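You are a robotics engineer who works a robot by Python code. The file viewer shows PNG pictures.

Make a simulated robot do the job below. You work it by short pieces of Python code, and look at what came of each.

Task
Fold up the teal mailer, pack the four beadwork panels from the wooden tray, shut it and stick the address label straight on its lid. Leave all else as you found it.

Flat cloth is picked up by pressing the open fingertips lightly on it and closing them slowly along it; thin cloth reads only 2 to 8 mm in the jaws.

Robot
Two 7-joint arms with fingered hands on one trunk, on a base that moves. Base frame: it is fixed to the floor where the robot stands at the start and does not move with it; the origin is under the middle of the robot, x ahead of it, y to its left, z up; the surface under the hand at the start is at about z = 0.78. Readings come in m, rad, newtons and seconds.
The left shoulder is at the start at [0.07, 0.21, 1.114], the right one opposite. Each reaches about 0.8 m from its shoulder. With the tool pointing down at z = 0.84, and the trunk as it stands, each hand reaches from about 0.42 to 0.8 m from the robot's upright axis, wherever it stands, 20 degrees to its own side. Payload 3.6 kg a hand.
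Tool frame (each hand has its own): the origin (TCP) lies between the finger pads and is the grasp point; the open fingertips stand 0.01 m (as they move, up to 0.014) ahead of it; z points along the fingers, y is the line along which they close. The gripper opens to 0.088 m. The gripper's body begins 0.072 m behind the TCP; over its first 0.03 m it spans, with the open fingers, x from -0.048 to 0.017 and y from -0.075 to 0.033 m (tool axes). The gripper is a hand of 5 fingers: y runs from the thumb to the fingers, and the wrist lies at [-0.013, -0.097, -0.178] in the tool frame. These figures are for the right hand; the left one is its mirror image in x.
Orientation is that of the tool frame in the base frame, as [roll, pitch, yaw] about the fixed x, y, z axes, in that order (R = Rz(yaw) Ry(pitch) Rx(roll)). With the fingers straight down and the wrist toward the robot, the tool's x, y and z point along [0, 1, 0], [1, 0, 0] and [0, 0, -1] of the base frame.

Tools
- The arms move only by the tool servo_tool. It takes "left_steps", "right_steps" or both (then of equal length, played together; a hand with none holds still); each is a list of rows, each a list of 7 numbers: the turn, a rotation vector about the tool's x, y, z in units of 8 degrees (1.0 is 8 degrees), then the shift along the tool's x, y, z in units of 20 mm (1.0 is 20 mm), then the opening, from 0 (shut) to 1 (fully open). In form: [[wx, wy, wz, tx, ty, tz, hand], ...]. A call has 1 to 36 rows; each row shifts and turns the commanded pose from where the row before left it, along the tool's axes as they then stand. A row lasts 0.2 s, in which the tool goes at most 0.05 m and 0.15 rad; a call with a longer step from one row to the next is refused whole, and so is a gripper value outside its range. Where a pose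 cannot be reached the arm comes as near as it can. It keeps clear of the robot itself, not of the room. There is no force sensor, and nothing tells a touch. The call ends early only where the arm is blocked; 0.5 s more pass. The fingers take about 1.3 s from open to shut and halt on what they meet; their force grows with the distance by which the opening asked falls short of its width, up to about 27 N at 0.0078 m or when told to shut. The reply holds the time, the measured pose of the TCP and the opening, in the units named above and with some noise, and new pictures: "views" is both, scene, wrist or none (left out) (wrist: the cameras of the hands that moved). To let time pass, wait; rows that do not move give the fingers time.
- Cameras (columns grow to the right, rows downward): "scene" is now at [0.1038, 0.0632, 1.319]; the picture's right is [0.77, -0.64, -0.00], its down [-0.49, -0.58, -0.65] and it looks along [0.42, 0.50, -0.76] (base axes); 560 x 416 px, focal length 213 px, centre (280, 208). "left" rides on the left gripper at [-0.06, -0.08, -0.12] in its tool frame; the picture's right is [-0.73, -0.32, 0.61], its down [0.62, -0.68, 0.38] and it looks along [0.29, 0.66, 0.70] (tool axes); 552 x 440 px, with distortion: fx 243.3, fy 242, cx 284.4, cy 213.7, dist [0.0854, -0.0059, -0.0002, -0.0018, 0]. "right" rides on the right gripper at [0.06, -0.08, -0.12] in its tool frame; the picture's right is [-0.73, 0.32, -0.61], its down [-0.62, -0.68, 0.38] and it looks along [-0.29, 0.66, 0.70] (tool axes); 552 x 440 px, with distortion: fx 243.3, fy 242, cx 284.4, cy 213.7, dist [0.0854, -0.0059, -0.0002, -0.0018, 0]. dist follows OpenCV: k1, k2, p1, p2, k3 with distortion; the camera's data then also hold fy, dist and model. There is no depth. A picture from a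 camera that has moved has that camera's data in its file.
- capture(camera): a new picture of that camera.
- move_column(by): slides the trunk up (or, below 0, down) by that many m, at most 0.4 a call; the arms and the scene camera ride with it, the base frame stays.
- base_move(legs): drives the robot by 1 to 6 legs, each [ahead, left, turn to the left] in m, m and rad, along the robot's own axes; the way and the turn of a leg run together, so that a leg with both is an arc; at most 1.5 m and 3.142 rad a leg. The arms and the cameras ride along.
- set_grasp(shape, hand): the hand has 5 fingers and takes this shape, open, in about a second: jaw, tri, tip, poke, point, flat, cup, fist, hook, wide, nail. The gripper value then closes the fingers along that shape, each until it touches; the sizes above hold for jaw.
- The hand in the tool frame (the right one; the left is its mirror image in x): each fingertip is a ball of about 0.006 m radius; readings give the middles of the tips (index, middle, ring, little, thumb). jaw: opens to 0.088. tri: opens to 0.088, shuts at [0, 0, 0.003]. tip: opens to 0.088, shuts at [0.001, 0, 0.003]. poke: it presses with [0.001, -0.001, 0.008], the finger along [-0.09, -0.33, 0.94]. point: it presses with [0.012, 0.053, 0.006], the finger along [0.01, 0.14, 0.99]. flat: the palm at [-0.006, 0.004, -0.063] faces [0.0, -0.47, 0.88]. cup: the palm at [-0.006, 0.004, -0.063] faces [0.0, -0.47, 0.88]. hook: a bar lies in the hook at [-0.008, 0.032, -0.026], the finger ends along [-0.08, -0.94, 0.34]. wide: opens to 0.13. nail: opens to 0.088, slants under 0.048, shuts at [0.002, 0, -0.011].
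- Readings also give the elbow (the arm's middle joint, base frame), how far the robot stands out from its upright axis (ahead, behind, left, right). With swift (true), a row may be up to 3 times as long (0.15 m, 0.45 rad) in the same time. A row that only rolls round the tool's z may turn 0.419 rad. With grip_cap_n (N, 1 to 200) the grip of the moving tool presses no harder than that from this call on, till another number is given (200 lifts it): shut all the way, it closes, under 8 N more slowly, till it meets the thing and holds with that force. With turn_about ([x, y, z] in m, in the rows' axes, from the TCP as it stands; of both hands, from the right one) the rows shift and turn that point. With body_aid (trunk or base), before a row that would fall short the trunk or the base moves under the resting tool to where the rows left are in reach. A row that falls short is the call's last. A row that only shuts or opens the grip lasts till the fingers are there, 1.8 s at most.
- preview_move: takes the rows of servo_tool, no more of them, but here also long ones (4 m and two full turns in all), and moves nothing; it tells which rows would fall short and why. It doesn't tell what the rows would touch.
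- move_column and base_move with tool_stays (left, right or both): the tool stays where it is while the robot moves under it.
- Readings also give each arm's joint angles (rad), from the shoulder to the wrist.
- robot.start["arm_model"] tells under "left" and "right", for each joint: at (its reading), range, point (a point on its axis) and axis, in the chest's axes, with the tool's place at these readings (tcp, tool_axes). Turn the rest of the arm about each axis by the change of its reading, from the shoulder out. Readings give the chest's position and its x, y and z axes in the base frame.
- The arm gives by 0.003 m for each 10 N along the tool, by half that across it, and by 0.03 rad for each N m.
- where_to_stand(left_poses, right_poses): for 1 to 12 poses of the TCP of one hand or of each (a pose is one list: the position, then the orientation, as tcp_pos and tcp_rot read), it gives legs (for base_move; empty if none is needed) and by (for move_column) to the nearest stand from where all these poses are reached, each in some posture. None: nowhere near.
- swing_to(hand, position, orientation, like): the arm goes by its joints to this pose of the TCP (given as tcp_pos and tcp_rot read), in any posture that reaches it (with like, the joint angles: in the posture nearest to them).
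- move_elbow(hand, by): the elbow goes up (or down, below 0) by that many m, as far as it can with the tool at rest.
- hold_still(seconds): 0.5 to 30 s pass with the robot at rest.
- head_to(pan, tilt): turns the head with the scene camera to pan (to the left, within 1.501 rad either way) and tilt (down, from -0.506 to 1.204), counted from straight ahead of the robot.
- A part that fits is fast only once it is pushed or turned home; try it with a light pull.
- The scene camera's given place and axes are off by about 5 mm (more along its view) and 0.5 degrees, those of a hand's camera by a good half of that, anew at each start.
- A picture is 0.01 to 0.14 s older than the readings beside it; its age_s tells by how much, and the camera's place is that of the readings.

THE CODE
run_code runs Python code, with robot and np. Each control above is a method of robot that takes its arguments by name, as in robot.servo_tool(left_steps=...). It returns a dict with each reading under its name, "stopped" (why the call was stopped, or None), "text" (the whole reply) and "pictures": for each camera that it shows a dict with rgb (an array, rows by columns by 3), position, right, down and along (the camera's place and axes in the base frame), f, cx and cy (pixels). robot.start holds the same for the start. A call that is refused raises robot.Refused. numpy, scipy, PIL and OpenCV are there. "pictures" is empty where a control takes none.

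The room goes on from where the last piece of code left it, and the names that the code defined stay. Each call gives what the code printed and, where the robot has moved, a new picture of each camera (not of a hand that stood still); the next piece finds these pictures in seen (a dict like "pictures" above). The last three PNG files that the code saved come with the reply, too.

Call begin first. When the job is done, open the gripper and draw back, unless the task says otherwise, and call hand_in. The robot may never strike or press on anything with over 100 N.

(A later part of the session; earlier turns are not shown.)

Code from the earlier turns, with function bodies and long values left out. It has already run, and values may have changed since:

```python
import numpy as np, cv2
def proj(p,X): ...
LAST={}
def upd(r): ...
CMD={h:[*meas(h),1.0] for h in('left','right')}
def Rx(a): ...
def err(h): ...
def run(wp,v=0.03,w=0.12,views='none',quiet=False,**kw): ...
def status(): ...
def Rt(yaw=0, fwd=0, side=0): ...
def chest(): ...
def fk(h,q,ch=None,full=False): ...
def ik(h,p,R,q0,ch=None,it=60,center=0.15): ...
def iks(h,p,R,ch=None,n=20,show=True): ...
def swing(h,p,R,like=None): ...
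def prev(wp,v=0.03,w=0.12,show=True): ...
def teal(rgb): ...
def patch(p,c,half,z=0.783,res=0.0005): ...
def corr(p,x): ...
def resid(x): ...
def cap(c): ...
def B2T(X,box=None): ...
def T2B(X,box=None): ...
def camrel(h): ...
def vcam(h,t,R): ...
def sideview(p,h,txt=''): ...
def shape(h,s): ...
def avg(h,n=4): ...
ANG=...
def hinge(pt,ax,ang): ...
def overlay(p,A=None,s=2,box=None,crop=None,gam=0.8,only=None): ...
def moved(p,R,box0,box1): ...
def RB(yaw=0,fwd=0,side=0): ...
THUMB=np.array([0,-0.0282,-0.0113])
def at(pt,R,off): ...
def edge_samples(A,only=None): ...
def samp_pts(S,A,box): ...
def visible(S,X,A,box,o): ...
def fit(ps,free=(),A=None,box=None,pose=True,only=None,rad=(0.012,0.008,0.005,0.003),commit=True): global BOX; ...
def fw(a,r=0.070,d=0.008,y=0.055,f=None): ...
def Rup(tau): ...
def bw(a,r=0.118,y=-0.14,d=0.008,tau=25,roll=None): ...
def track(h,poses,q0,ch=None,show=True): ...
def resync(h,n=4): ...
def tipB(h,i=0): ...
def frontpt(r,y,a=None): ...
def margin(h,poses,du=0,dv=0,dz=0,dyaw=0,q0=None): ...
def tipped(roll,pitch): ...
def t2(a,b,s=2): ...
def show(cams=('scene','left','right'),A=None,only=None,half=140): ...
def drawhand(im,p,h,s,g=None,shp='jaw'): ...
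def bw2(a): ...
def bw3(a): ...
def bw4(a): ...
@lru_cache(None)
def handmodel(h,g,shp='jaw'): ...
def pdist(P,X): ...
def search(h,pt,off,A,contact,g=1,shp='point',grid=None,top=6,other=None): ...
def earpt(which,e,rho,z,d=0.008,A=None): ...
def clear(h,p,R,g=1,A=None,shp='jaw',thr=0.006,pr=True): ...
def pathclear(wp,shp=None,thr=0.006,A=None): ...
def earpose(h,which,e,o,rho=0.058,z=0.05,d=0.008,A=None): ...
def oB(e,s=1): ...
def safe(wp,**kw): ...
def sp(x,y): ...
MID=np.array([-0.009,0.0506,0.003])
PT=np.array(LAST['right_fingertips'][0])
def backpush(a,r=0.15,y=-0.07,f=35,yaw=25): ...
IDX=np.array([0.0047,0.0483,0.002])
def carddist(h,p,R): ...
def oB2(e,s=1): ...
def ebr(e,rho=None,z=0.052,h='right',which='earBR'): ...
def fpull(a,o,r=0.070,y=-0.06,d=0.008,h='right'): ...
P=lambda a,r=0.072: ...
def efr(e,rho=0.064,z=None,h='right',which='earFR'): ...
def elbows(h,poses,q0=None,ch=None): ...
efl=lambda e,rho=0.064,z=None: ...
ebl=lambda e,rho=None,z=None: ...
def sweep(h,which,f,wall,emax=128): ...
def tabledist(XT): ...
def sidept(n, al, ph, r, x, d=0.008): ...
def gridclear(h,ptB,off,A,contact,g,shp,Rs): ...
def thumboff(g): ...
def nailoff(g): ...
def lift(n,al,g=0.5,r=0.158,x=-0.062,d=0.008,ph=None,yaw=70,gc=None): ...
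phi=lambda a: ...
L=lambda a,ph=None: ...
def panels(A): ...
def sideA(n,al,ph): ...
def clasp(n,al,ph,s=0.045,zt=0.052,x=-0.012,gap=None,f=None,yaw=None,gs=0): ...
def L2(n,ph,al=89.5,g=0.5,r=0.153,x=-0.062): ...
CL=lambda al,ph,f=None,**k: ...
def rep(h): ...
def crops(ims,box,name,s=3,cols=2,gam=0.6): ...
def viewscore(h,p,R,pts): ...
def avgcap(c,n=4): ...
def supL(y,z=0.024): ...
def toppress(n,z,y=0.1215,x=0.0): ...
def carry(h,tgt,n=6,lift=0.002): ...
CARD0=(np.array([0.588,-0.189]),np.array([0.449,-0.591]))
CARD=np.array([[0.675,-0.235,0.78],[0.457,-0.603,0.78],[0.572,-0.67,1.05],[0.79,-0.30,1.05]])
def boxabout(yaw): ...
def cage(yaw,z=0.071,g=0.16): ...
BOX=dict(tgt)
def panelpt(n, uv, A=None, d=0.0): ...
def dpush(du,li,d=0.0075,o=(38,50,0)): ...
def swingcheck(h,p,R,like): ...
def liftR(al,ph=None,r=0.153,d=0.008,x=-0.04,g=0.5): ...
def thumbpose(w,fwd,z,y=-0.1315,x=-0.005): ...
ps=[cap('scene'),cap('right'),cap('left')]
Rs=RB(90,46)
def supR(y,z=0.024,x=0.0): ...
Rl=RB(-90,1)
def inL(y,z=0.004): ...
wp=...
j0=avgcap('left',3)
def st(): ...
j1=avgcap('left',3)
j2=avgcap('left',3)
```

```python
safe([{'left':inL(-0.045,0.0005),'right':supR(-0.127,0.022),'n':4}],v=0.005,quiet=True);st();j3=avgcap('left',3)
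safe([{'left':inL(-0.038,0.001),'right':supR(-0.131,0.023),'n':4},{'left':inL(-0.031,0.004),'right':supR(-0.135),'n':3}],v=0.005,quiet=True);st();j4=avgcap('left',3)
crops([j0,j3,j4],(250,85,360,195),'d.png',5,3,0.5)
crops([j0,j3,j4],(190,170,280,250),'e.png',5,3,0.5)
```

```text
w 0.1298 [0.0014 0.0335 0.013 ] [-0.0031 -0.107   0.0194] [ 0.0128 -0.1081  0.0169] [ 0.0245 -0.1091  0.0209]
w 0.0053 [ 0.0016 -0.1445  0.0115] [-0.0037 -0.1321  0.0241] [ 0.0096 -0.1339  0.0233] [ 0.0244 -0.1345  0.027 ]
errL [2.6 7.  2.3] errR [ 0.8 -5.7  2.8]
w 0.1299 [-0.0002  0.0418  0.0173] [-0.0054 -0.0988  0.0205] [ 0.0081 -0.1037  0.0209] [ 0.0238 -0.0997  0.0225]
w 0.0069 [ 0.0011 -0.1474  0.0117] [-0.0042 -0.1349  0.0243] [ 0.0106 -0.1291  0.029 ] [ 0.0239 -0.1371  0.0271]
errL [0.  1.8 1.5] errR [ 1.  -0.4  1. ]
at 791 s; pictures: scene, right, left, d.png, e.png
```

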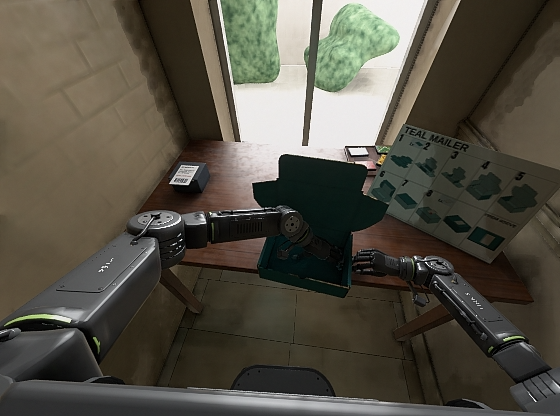

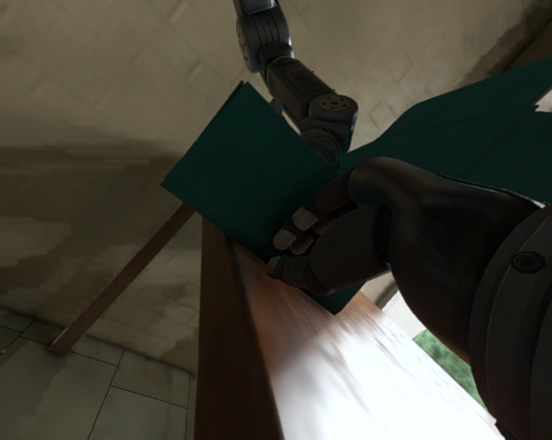

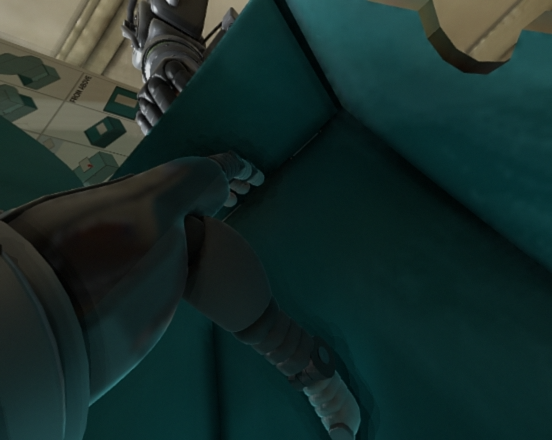

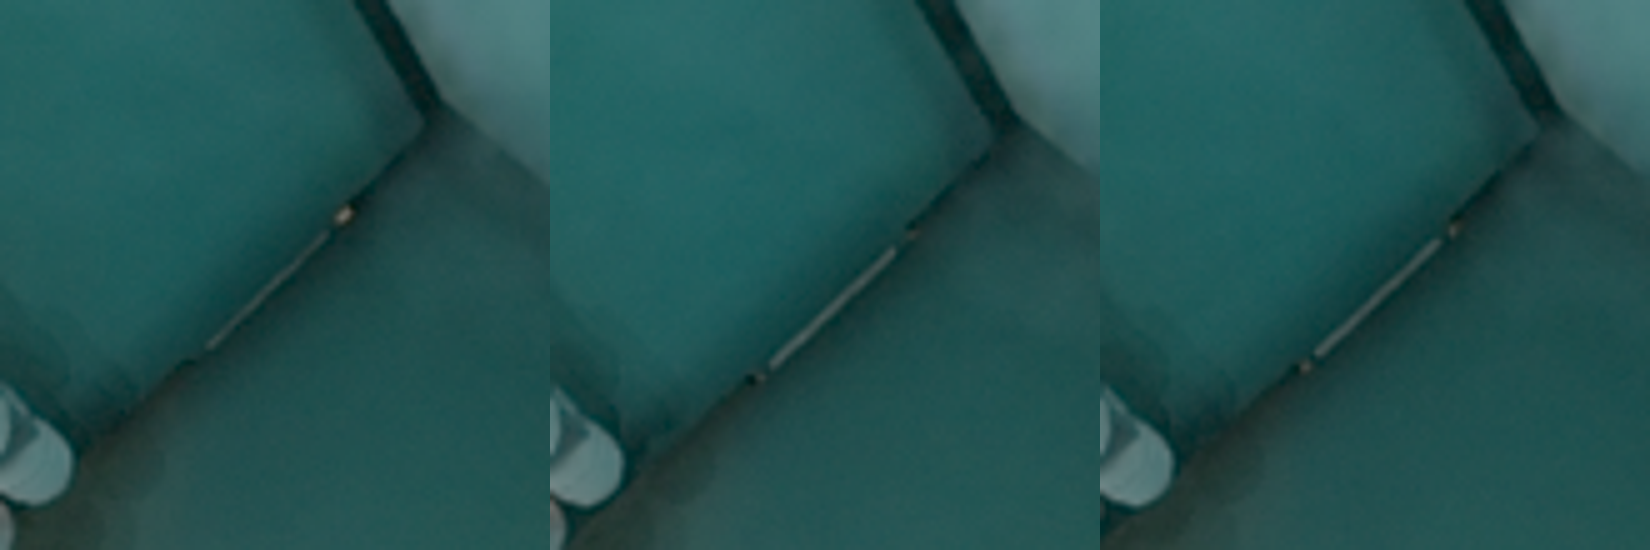

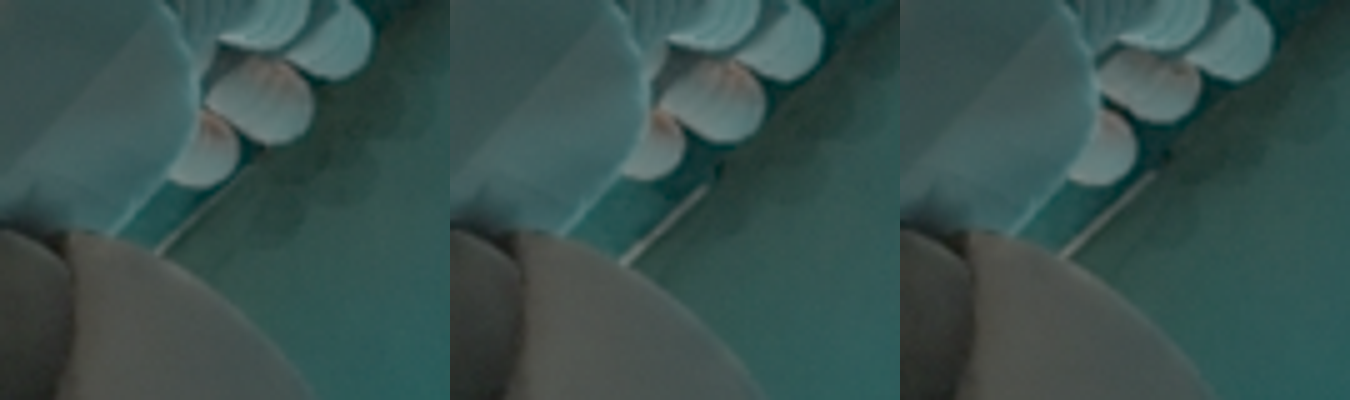

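```python
safe([{'left':inL(-0.024,0.006),'right':supR(-0.143,0.026),'n':4}],v=0.005,quiet=True)
r=upd(robot.hold_still(seconds=0.6));st();j5=avgcap('left',3)
crops([j0,j4,j5],(240,75,350,185),'d.png',5,3,0.5)
crops([j0,j4,j5],(190,160,280,240),'e.png',5,3,0.5)
```

```text
w 0.1299 [0.0031 0.0481 0.0186] [-0.0025 -0.0925  0.0216] [ 0.0107 -0.0939  0.0193] [ 0.0266 -0.0934  0.0236]
w 0.005 [ 0.0018 -0.155   0.0133] [-0.0035 -0.1425  0.0259] [ 0.0103 -0.1426  0.0258] [ 0.0246 -0.1447  0.0287]
errL [2.9 0.8 0.7] errR [ 1.7 -0.1  0.6]
at 793 s; pictures: scene, right, left, d.png, e.png
```

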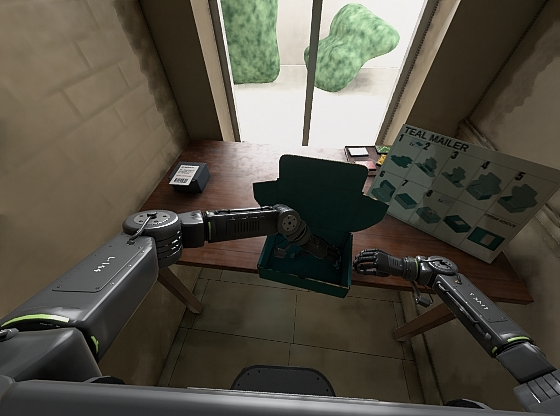

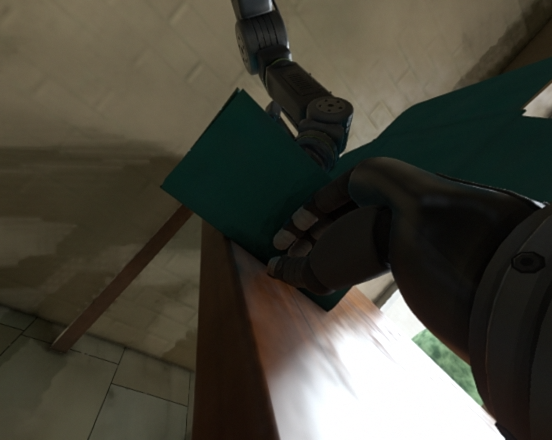

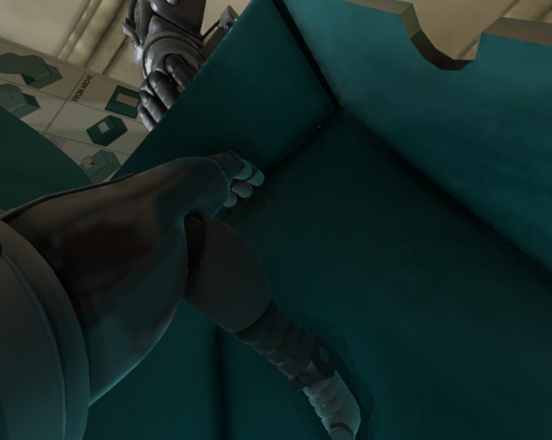

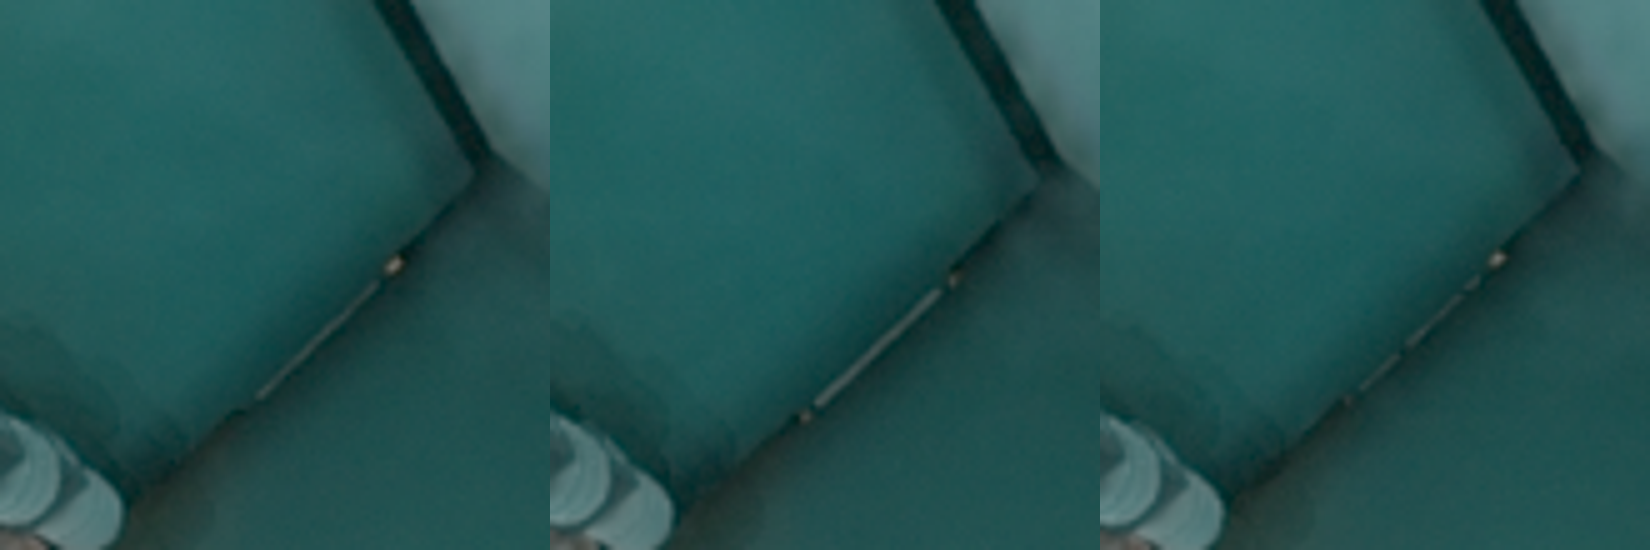

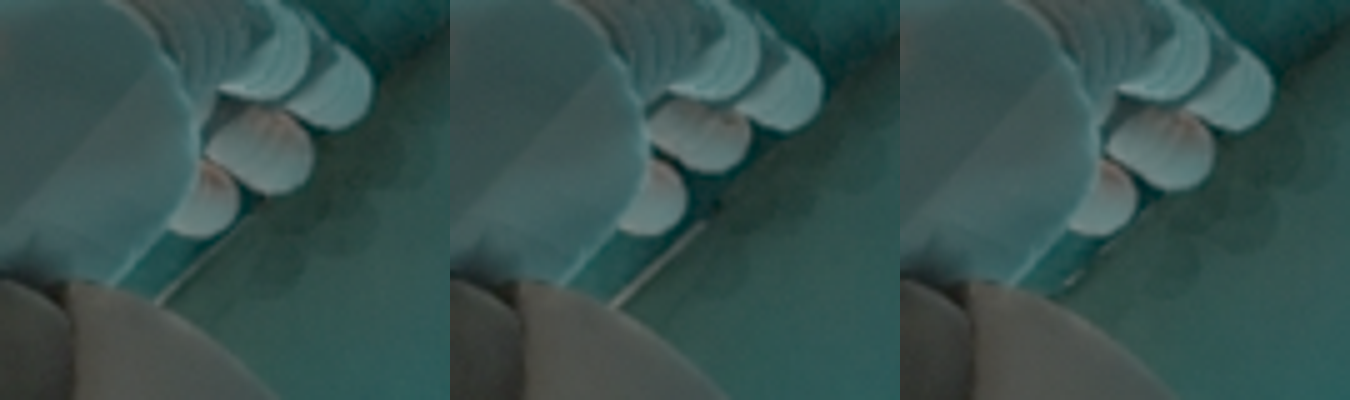

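```python
wp=[{'left':inL(-0.012,0.02),'right':supR(-0.16,0.04)},{'left':(B2T([-0.008,-0.005,0.13]),Rl,1),'right':supR(-0.19,0.12)},{'left':(B2T([-0.02,0.16,0.16]),RB(-85,10),1),'right':(B2T([-0.02,-0.17,0.16]),RB(85,10),0.5)}]
pathclear(wp);safe(wp)
shape('left','jaw')
ANG.update(sideA('R',89,180));ANG.update(earFR=90,earBR=90)
ps=[cap('scene'),cap('right'),cap('left')]
fit(ps,['front','back','lid','sideL','sideR','dustL','dustR','tuck'])
show()
print(robot.start['arm_model']['right'])
```

```text
left 22 {}
right 22 {}
left at [0.3845 0.1328 0.9421] err mm [ 2.  -0.3  2.1] deg [-0.2  0.   0.2] w 0.1299
right at [ 0.3483 -0.1949  0.94  ] err mm [ 2.2  0.  -0. ] deg [-0.2 -0.2 -0.1] w 0.0424
fit [ 0.3853 -0.0234] -6.78 {'front': np.float64(88.7), 'back': np.float64(83.5), 'lid': np.float64(2.3), 'sideL': np.float64(90.9), 'sideR': np.float64(89.9), 'dustL': np.float64(2.9), 'dustR': np.float64(-1.5), 'tuck': np.float64(395.1)} n [278, 194, 213] med 0.46
{'at': [1.79926, 0.29618, -1.62909, 1.60413, -1.98112, 1.4111, -1.78826], 'range': [[-1.15192, 2.96706], [-0.40143, 2.56563], [-2.56563, 2.56563], [0.03491, 2.51327], [-2.86234, 2.86234], [-1.41372, 1.41372], [-3.00197, 3.00197]], 'point': [[0.0678, -0.1439, 0.0001], [0.0678, -0.2119, 0.0], [0.1535, -0.2387, 0.02], [0.3621, -0.2737, 0.0672], [0.4143, -0.1914, 0.0739], [0.4669, -0.0005, 0.0747], [0.5001, -0.0005, 0.0308]], 'axis': [[0.0, -1.0, -0.0014], [0.2283, 0.0014, -0.9736], [0.9312, -0.2922, 0.218], [-0.2114, 0.0543, 0.9759], [0.2658, 0.964, 0.0039], [-0.7782, 0.217, -0.5894], [0.6041, 0.0016, -0.7969]], 'slides': [False, False, False, False, False, False, False], 'tcp': [0.5643, 0.0124, -0.1029], 'tool_axes': [[0.0, 1.0, 0.002], [1.0, 0.0, 0.0028], [0.0028, 0.002, -1.0]]}
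at 797 s; pictures: scene, right, left, a.png, b.png, c.png
```

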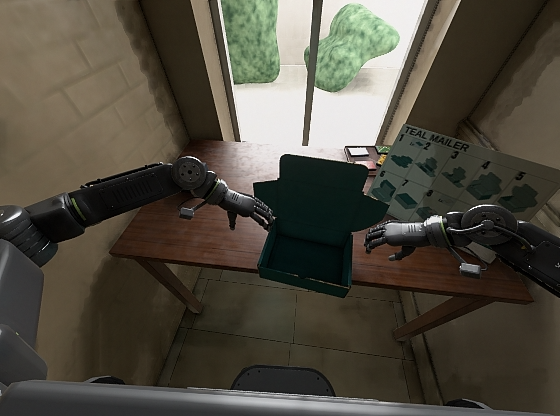

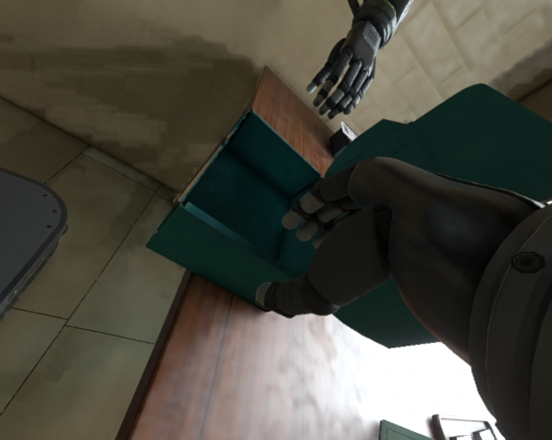

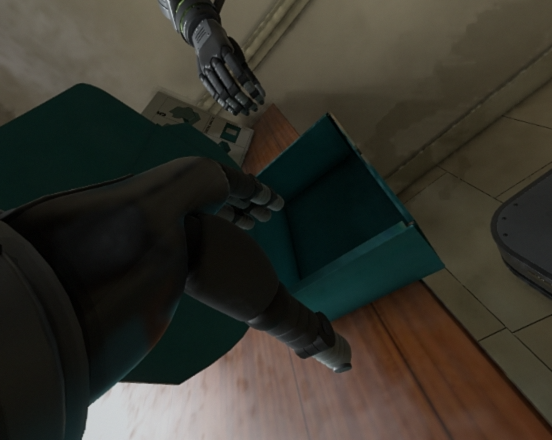

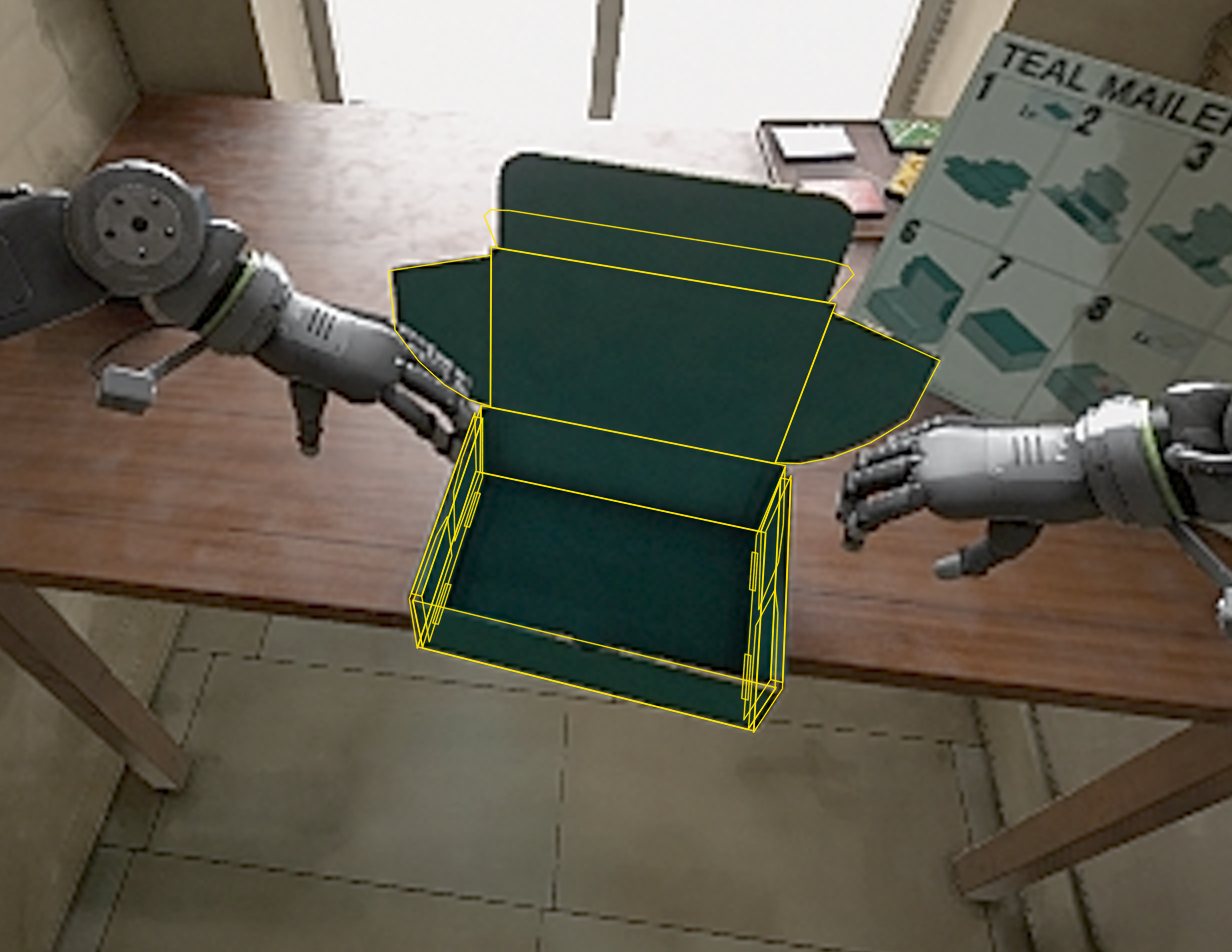

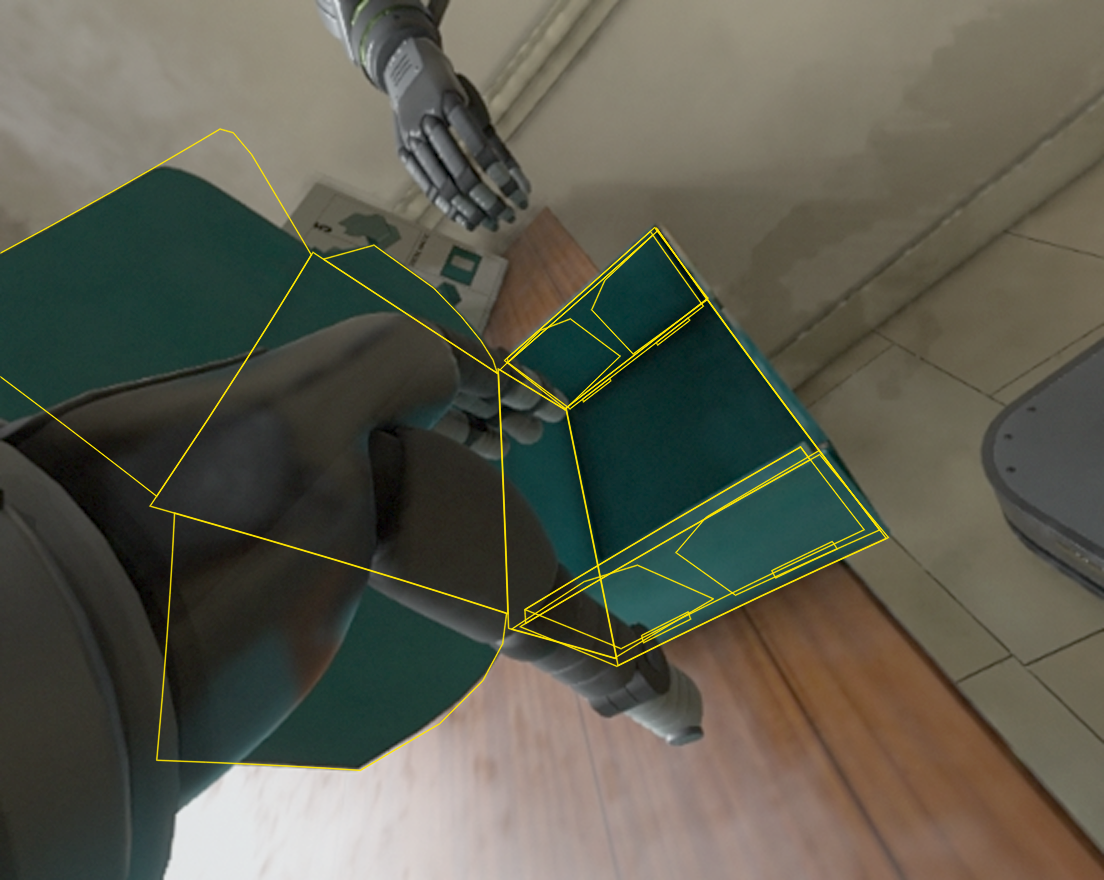

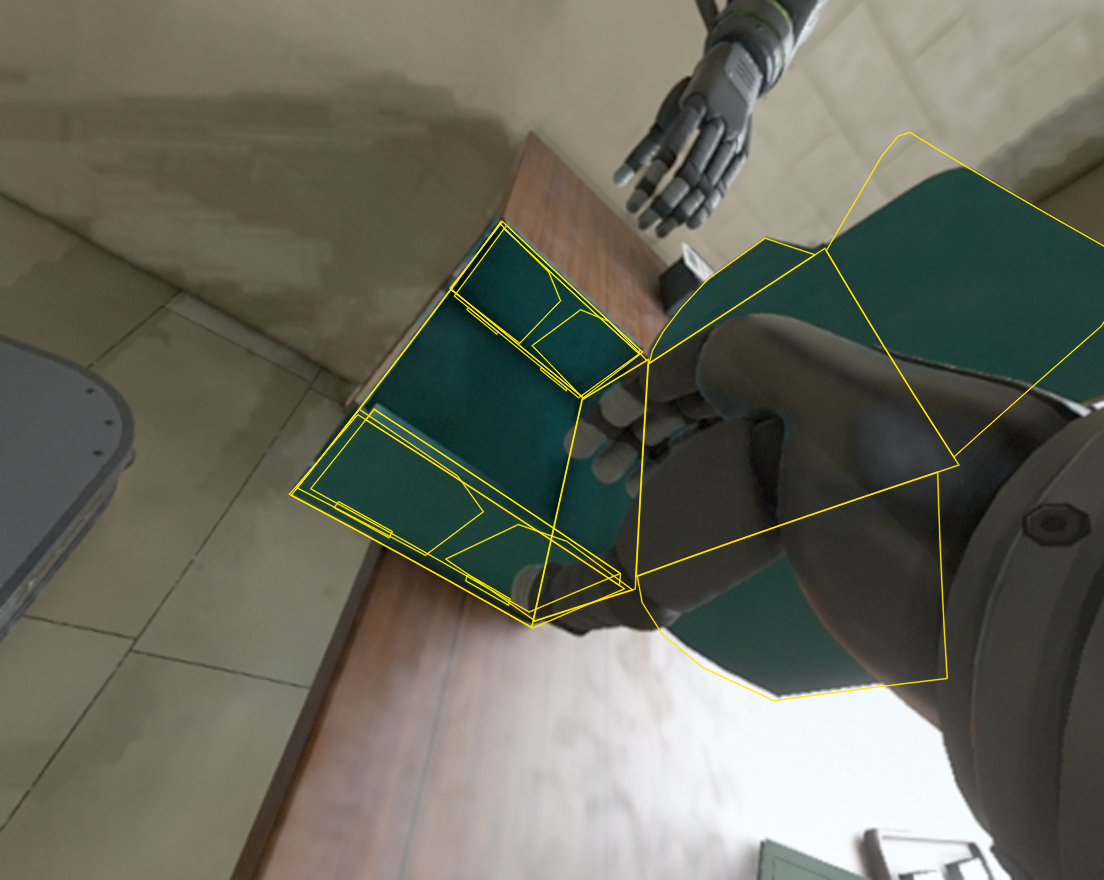

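```python
ANG.update(tuck=0,dustL=0,dustR=-3,sideL=90,sideR=90,lid=2,back=83.7,front=87.5)
def wallgrip(n,z=0.06,g=0.4,x=0.003,f=4):
    sg=1 if n=='L' else -1
    return B2T([x,sg*0.1208,z]),RB(-sg*90,f),g
wp=[{'left':wallgrip('L',0.13),'right':wallgrip('R',0.13)}]
pathclear(wp);safe(wp)
ps=[cap('scene'),cap('right'),cap('left')]
fit(ps,[])
wp=[{'left':wallgrip('L'),'right':wallgrip('R')}]
pathclear(wp);safe(wp,v=0.02)
show(['left','right'])
```

```text
left 5 {}
right 5 {}
left at [0.4041 0.0965 0.9116] err mm [1.6 0.3 1.6] deg [0.1 0.  0. ] w 0.0356
right at [ 0.3764 -0.1433  0.9093] err mm [ 2.4  0.4 -0.7] deg [-0.2 -0.2  0. ] w 0.0348
fit [ 0.3854 -0.0233] -6.83 {} n [234, 152, 149] med 0.57
left 5 {}
right 5 {}
left at [0.403  0.0982 0.8402] err mm [0.3 1.9 0.2] deg [ 0.1 -0.   0. ] w 0.0356
right at [ 0.3746 -0.1431  0.8396] err mm [ 0.6  0.5 -0.4] deg [-0.2 -0.2  0.1] w 0.0351
at 800 s; pictures: scene, right, left, a.png, b.png
```

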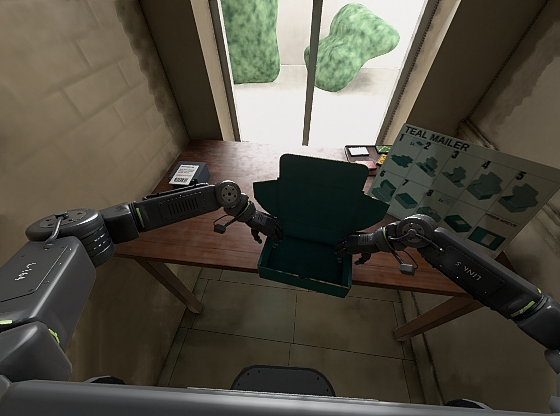

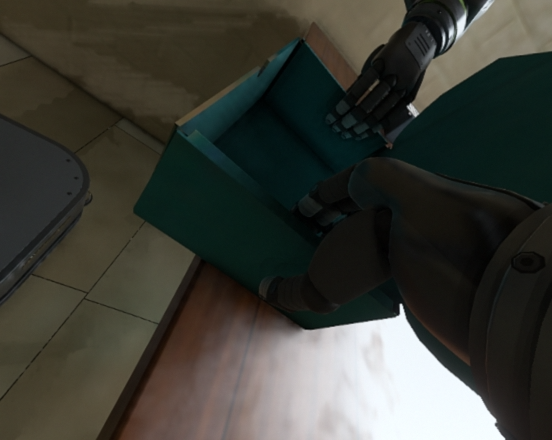

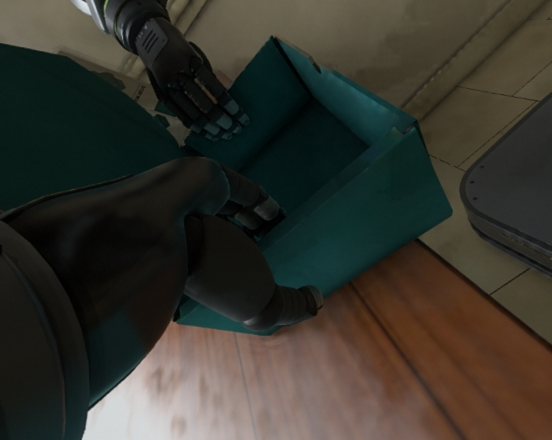

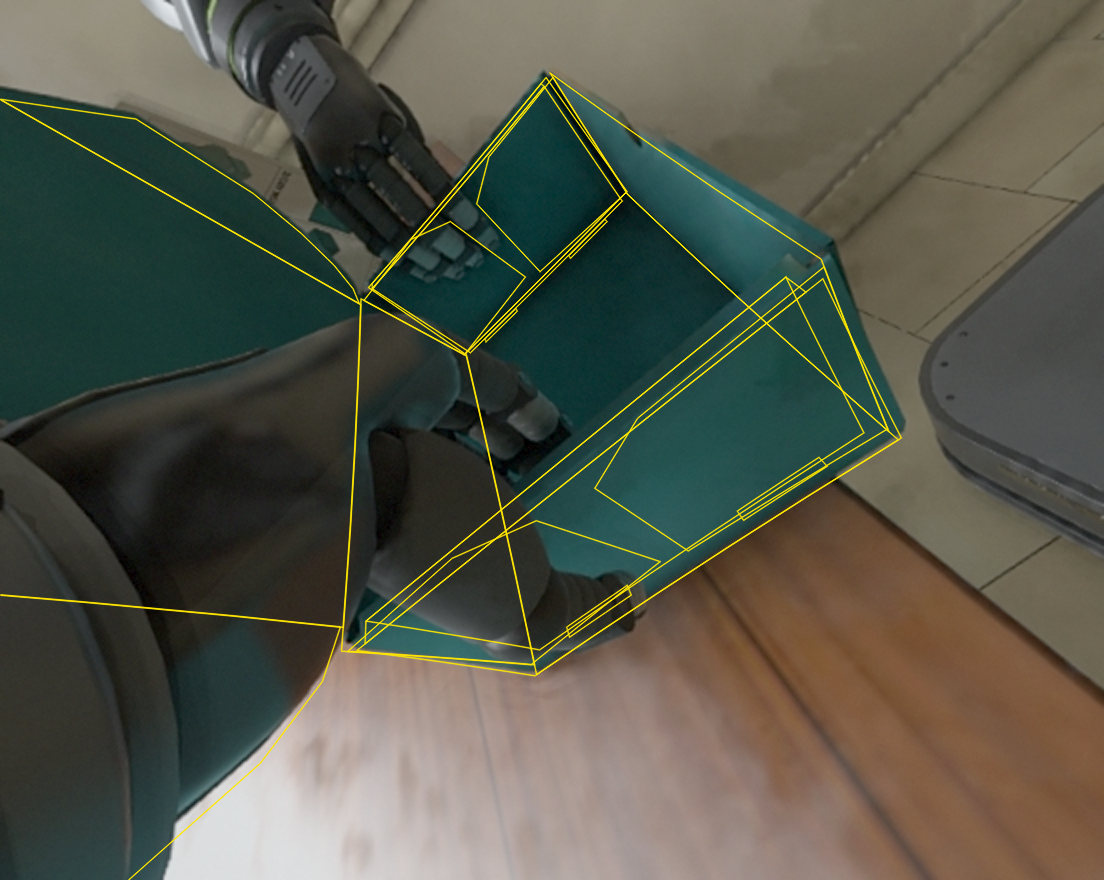

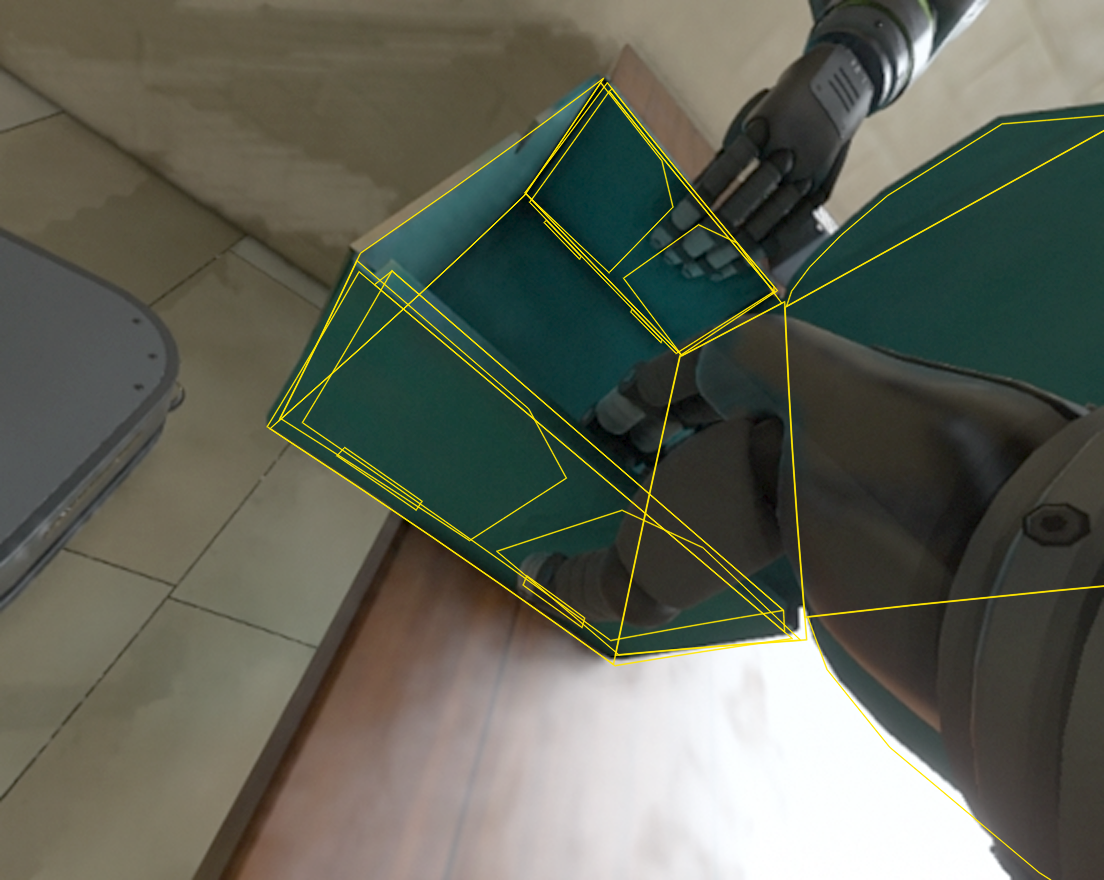

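```python
def carry2(tgt,n=6,lift=0.004):
    a=carry('left',tgt,n,lift);b=carry('right',tgt,n,lift)
    return [{**x,**y} for x,y in zip(a,b)]
TG={'c':np.array([0.49,0.13]),'yaw':0.0}
wp=carry2(TG)
print(prev(wp))
run([{'left':(None,None,0.0),'right':(None,None,0.0),'n':4}],grip_cap_n=8)
r=upd(robot.hold_still(seconds=1.0));rep('left');rep('right')
wp=carry2(TG)
safe(wp,v=0.015,w=0.05)
rep('left');rep('right')
BOX.update(TG)
ps=[cap('scene'),cap('right'),cap('left')]
fit(ps,[])
show(['scene','left','right'])
```

```text
True
left at [0.4029 0.0983 0.8405] err mm [0.2 1.9 0.5] deg [ 0.1 -0.2 -0.1] w 0.0103
right at [ 0.3747 -0.1428  0.8394] err mm [ 0.7  0.8 -0.6] deg [-0.2 -0.2  0.1] w 0.0103
w 0.0102 [0.003  0.1304 0.0591] [-0.0014  0.1127  0.0576] [0.0117 0.1112 0.0586] [0.0252 0.1127 0.0604]
w 0.0103 [ 0.0039 -0.1272  0.0582] [-0.0003 -0.1104  0.0571] [ 0.0125 -0.1093  0.0573] [ 0.0273 -0.1098  0.0606]
left at [0.4947 0.2532 0.8411] err mm [1.7 2.4 1.1] deg [-0.2 -0.1 -0.2] w 0.009
right at [0.4959 0.0107 0.8404] err mm [2.9 1.5 0.4] deg [-0.2 -0.2  0. ] w 0.0066
w 0.009 [0.0748 0.2952 0.0588] [0.0728 0.277  0.0582] [0.086  0.2771 0.0592] [0.0992 0.2802 0.061 ]
w 0.0066 [0.1068 0.0389 0.0581] [0.0982 0.0549 0.057 ] [0.1132 0.0588 0.057 ] [0.1271 0.0604 0.0614]
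fit [0.4908 0.132 ] -0.37 {} n [196, 142, 118] med 0.58
at 808 s; pictures: scene, right, left, a.png, b.png, c.png
```

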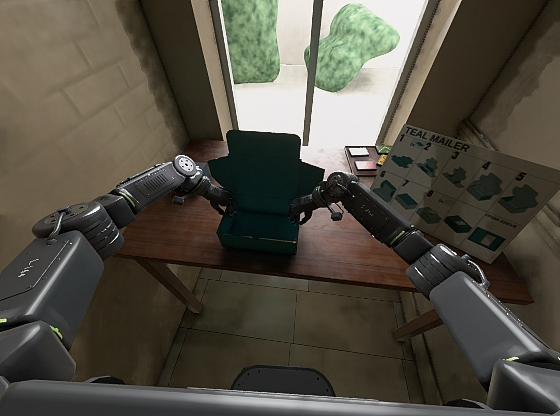

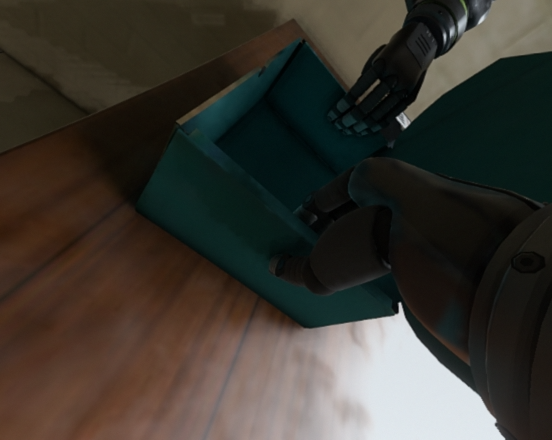

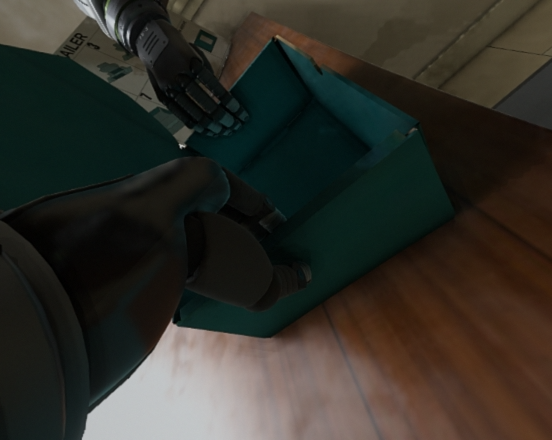

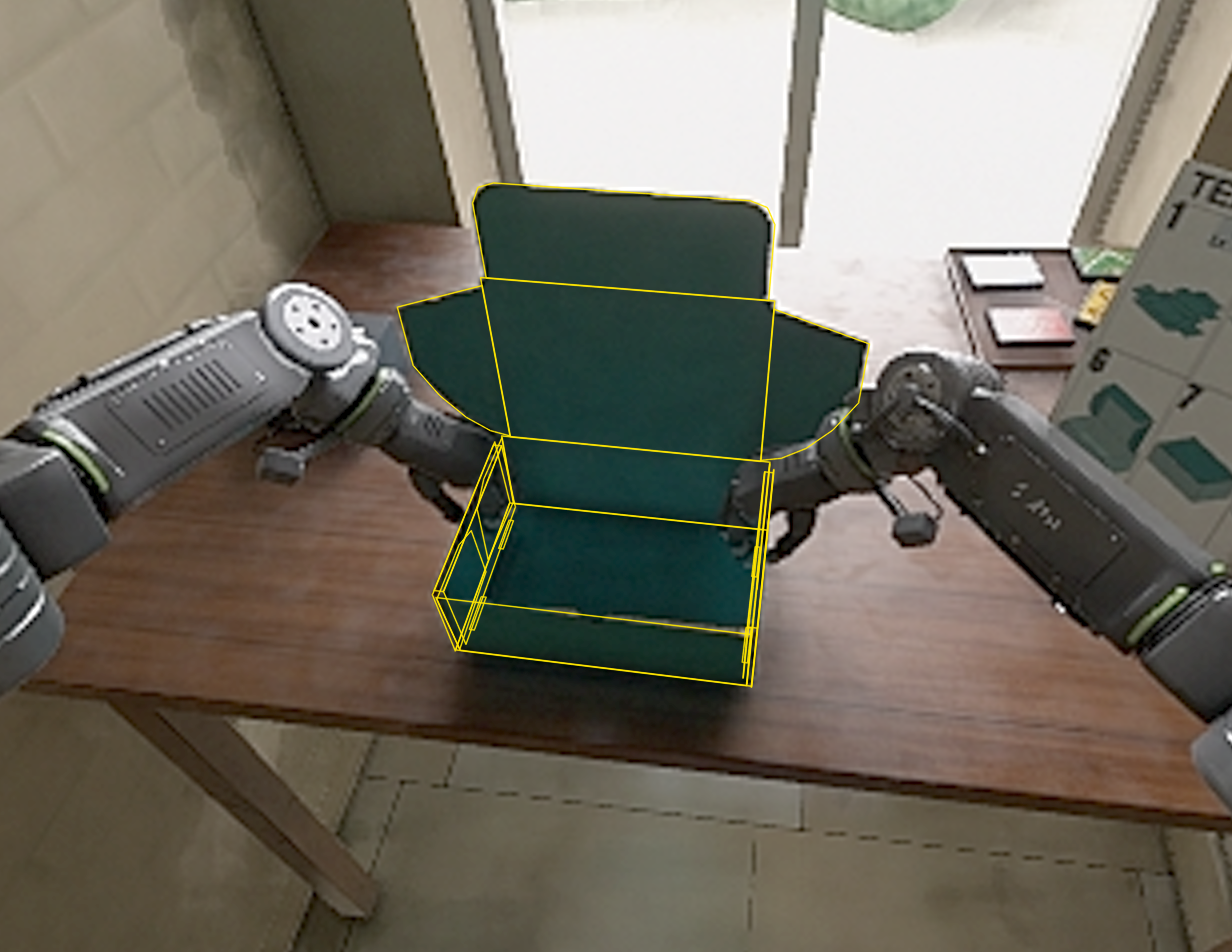

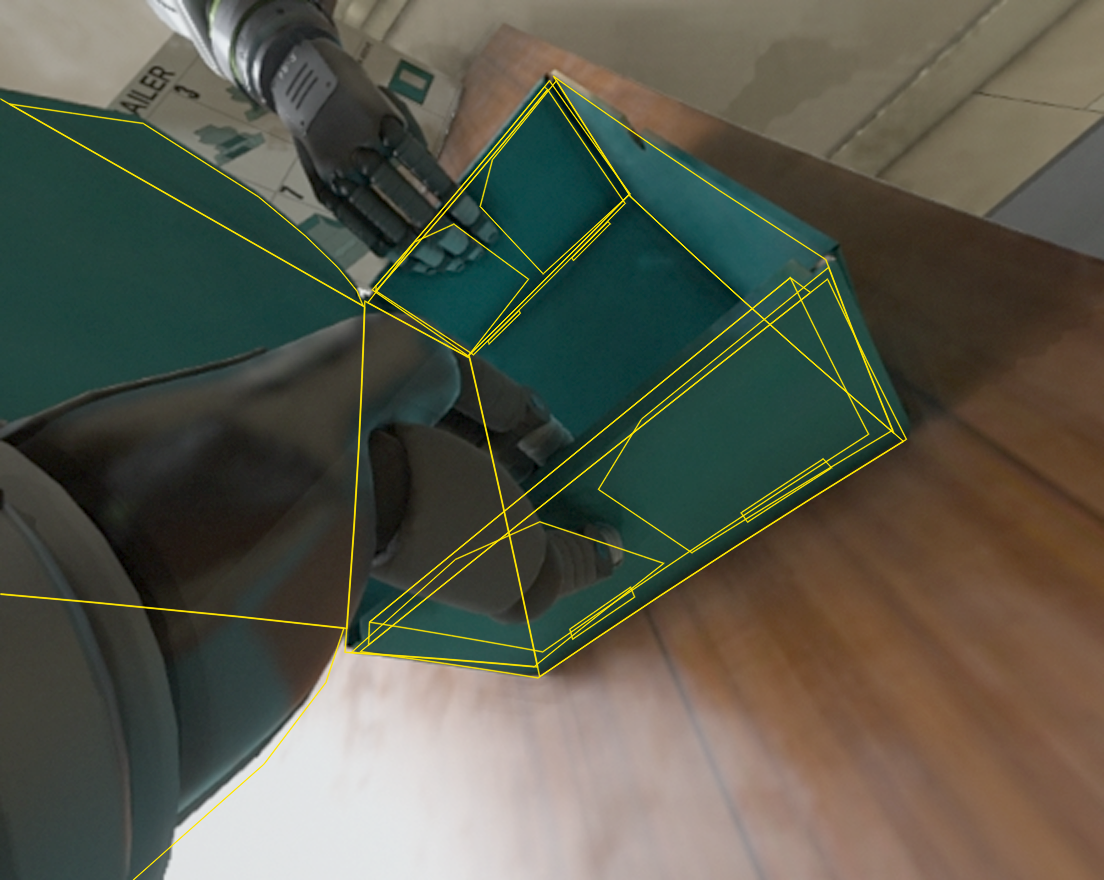

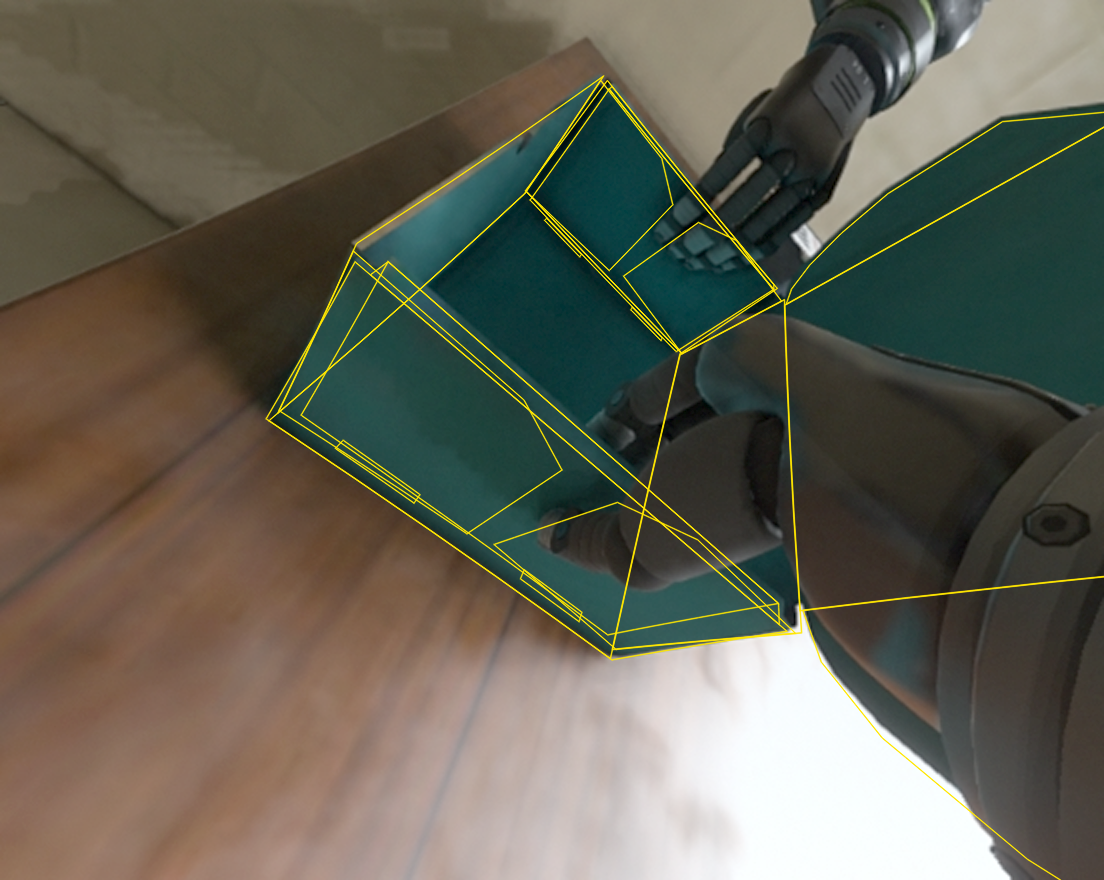

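```python
pl,Rl_,_=CMD['left'];pr,Rr_,_=CMD['right']
run([{'left':(pl-[0,0,0.002],Rl_,0),'right':(pr-[0,0,0.002],Rr_,0),'n':2},{'left':(None,None,0.2),'right':(None,None,0.2),'n':2},{'left':(None,None,0.45),'right':(None,None,0.45),'n':4}],grip_cap_n=200)
safe([{'left':(pl+[0,0,0.08],Rl_,0.45),'right':(pr+[0,0,0.08],Rr_,0.45)},{'left':(np.array([0.40,0.33,1.0]),Rt(-50,10),0.45),'right':(np.array([0.42,-0.15,0.98]),Rt(60,10),0.45)}])
status()
ps=[cap('scene'),cap('right'),cap('left')]
fit(ps,[])
print(CARD,CARD0)
```

```text
left at [0.4947 0.2528 0.8384] err mm [1.7 2.  0.4] deg [-0.2  0.1  0. ] w 0.0387
right at [0.4947 0.0094 0.8385] err mm [1.7 0.2 0.5] deg [-0.2 -0.2  0. ] w 0.0381
left at [0.4009 0.3306 0.9989] err mm [ 0.9  0.6 -1.1] deg [-0.1 -0.2 -0.1] w 0.0388
right at [ 0.4216 -0.1513  0.9816] err mm [ 1.6 -1.3  1.6] deg [ 0.  -0.1 -0.2] w 0.0381
left [0.4009 0.3306 0.9989] z [ 0.11 -0.14 -0.98] y [ 0.63 -0.76  0.18] w 0.0388 jaw q [1.269, 1.379, -1.346, 1.843, 1.995, -0.822, -0.709] elbow [0.047 0.515 1.176]
right [ 0.4216 -0.1513  0.9816] z [ 0.09  0.15 -0.98] y [0.5  0.85 0.17] w 0.0381 jaw q [0.696, 1.134, -0.724, 2.075, -1.681, 0.939, 2.906] elbow [ 0.155 -0.464  1.096]
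base [-0.065 -0.005  0.   ] 4.7 chest z 1.1955 out [0.548, 0.267, 0.571, 0.556]
fit [0.4922 0.1317] 0.19 {} n [271, 222, 174] med 0.54
[[ 0.675 -0.235  0.78 ]
 [ 0.457 -0.603  0.78 ]
 [ 0.572 -0.67   1.05 ]
 [ 0.79  -0.3    1.05 ]] (array([ 0.588, -0.189]), array([ 0.449, -0.591]))
at 814 s; pictures: scene, right, left
```

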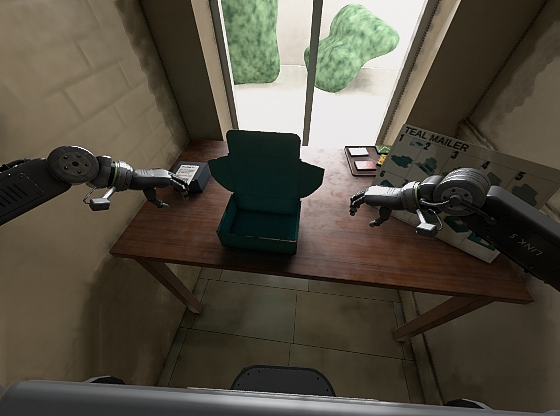

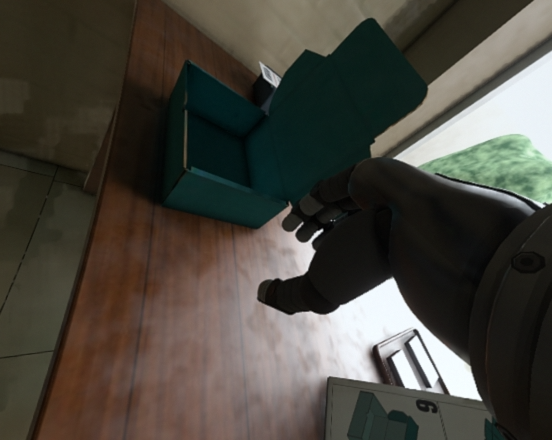

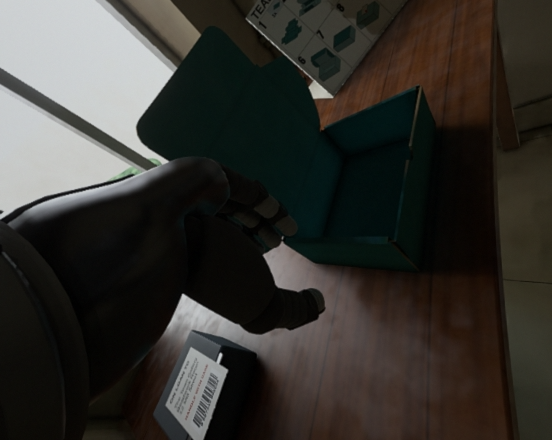

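```python
best=None
for P,o in [((0.30,0.25,0.97),(-125,25)),((0.33,0.25,0.97),(-135,30)),((0.28,0.28,0.97),(-120,30))]:
    wp=[{'left':(np.array(P),Rt(*o),0.45)}]
    c=vcam('left',P,Rt(*o));print(P,o,prev(wp),np.round(proj(c,np.array([[0.0,0,0.78],[0.05,0,1.1],[0,0,0.4]]))));pathclear(wp,thr=0.04)
```

```text
(0.3, 0.25, 0.97) (-125, 25) True [[379. 173.]
 [253.  55.]
 [463. 274.]]
left 12 {}
left hand would fall short: row 10, 11, 12, 13 (row 10: joint 5, 6 at its end (1 is at the shoulder); short by 0.007 m and 0.122 rad; no clear posture reaches the last pose from here; it does with the base 0.1 m ahead and 0.0 to the left; it does with the tool turned by [0.244, -0.105, 0.0] rad about the base axes; with body_aid the robot looks for a place from which the rows are in reach)
(0.33, 0.25, 0.97) (-135, 30) False [[368. 195.]
 [253.  92.]
 [457. 295.]]
left 13 {}
left hand would fall short: row 11 (row 11: joint 5, 6 at its end (1 is at the shoulder); short by 0.01 m and 0.105 rad; the last pose is in reach with the trunk moved by 0.1 m; with body_aid the robot looks for a place from which the rows are in reach)
(0.28, 0.28, 0.97) (-120, 30) False [[390. 186.]
 [267.  74.]
 [483. 294.]]
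left 11 {}
at 814 s; pictures: scene
```

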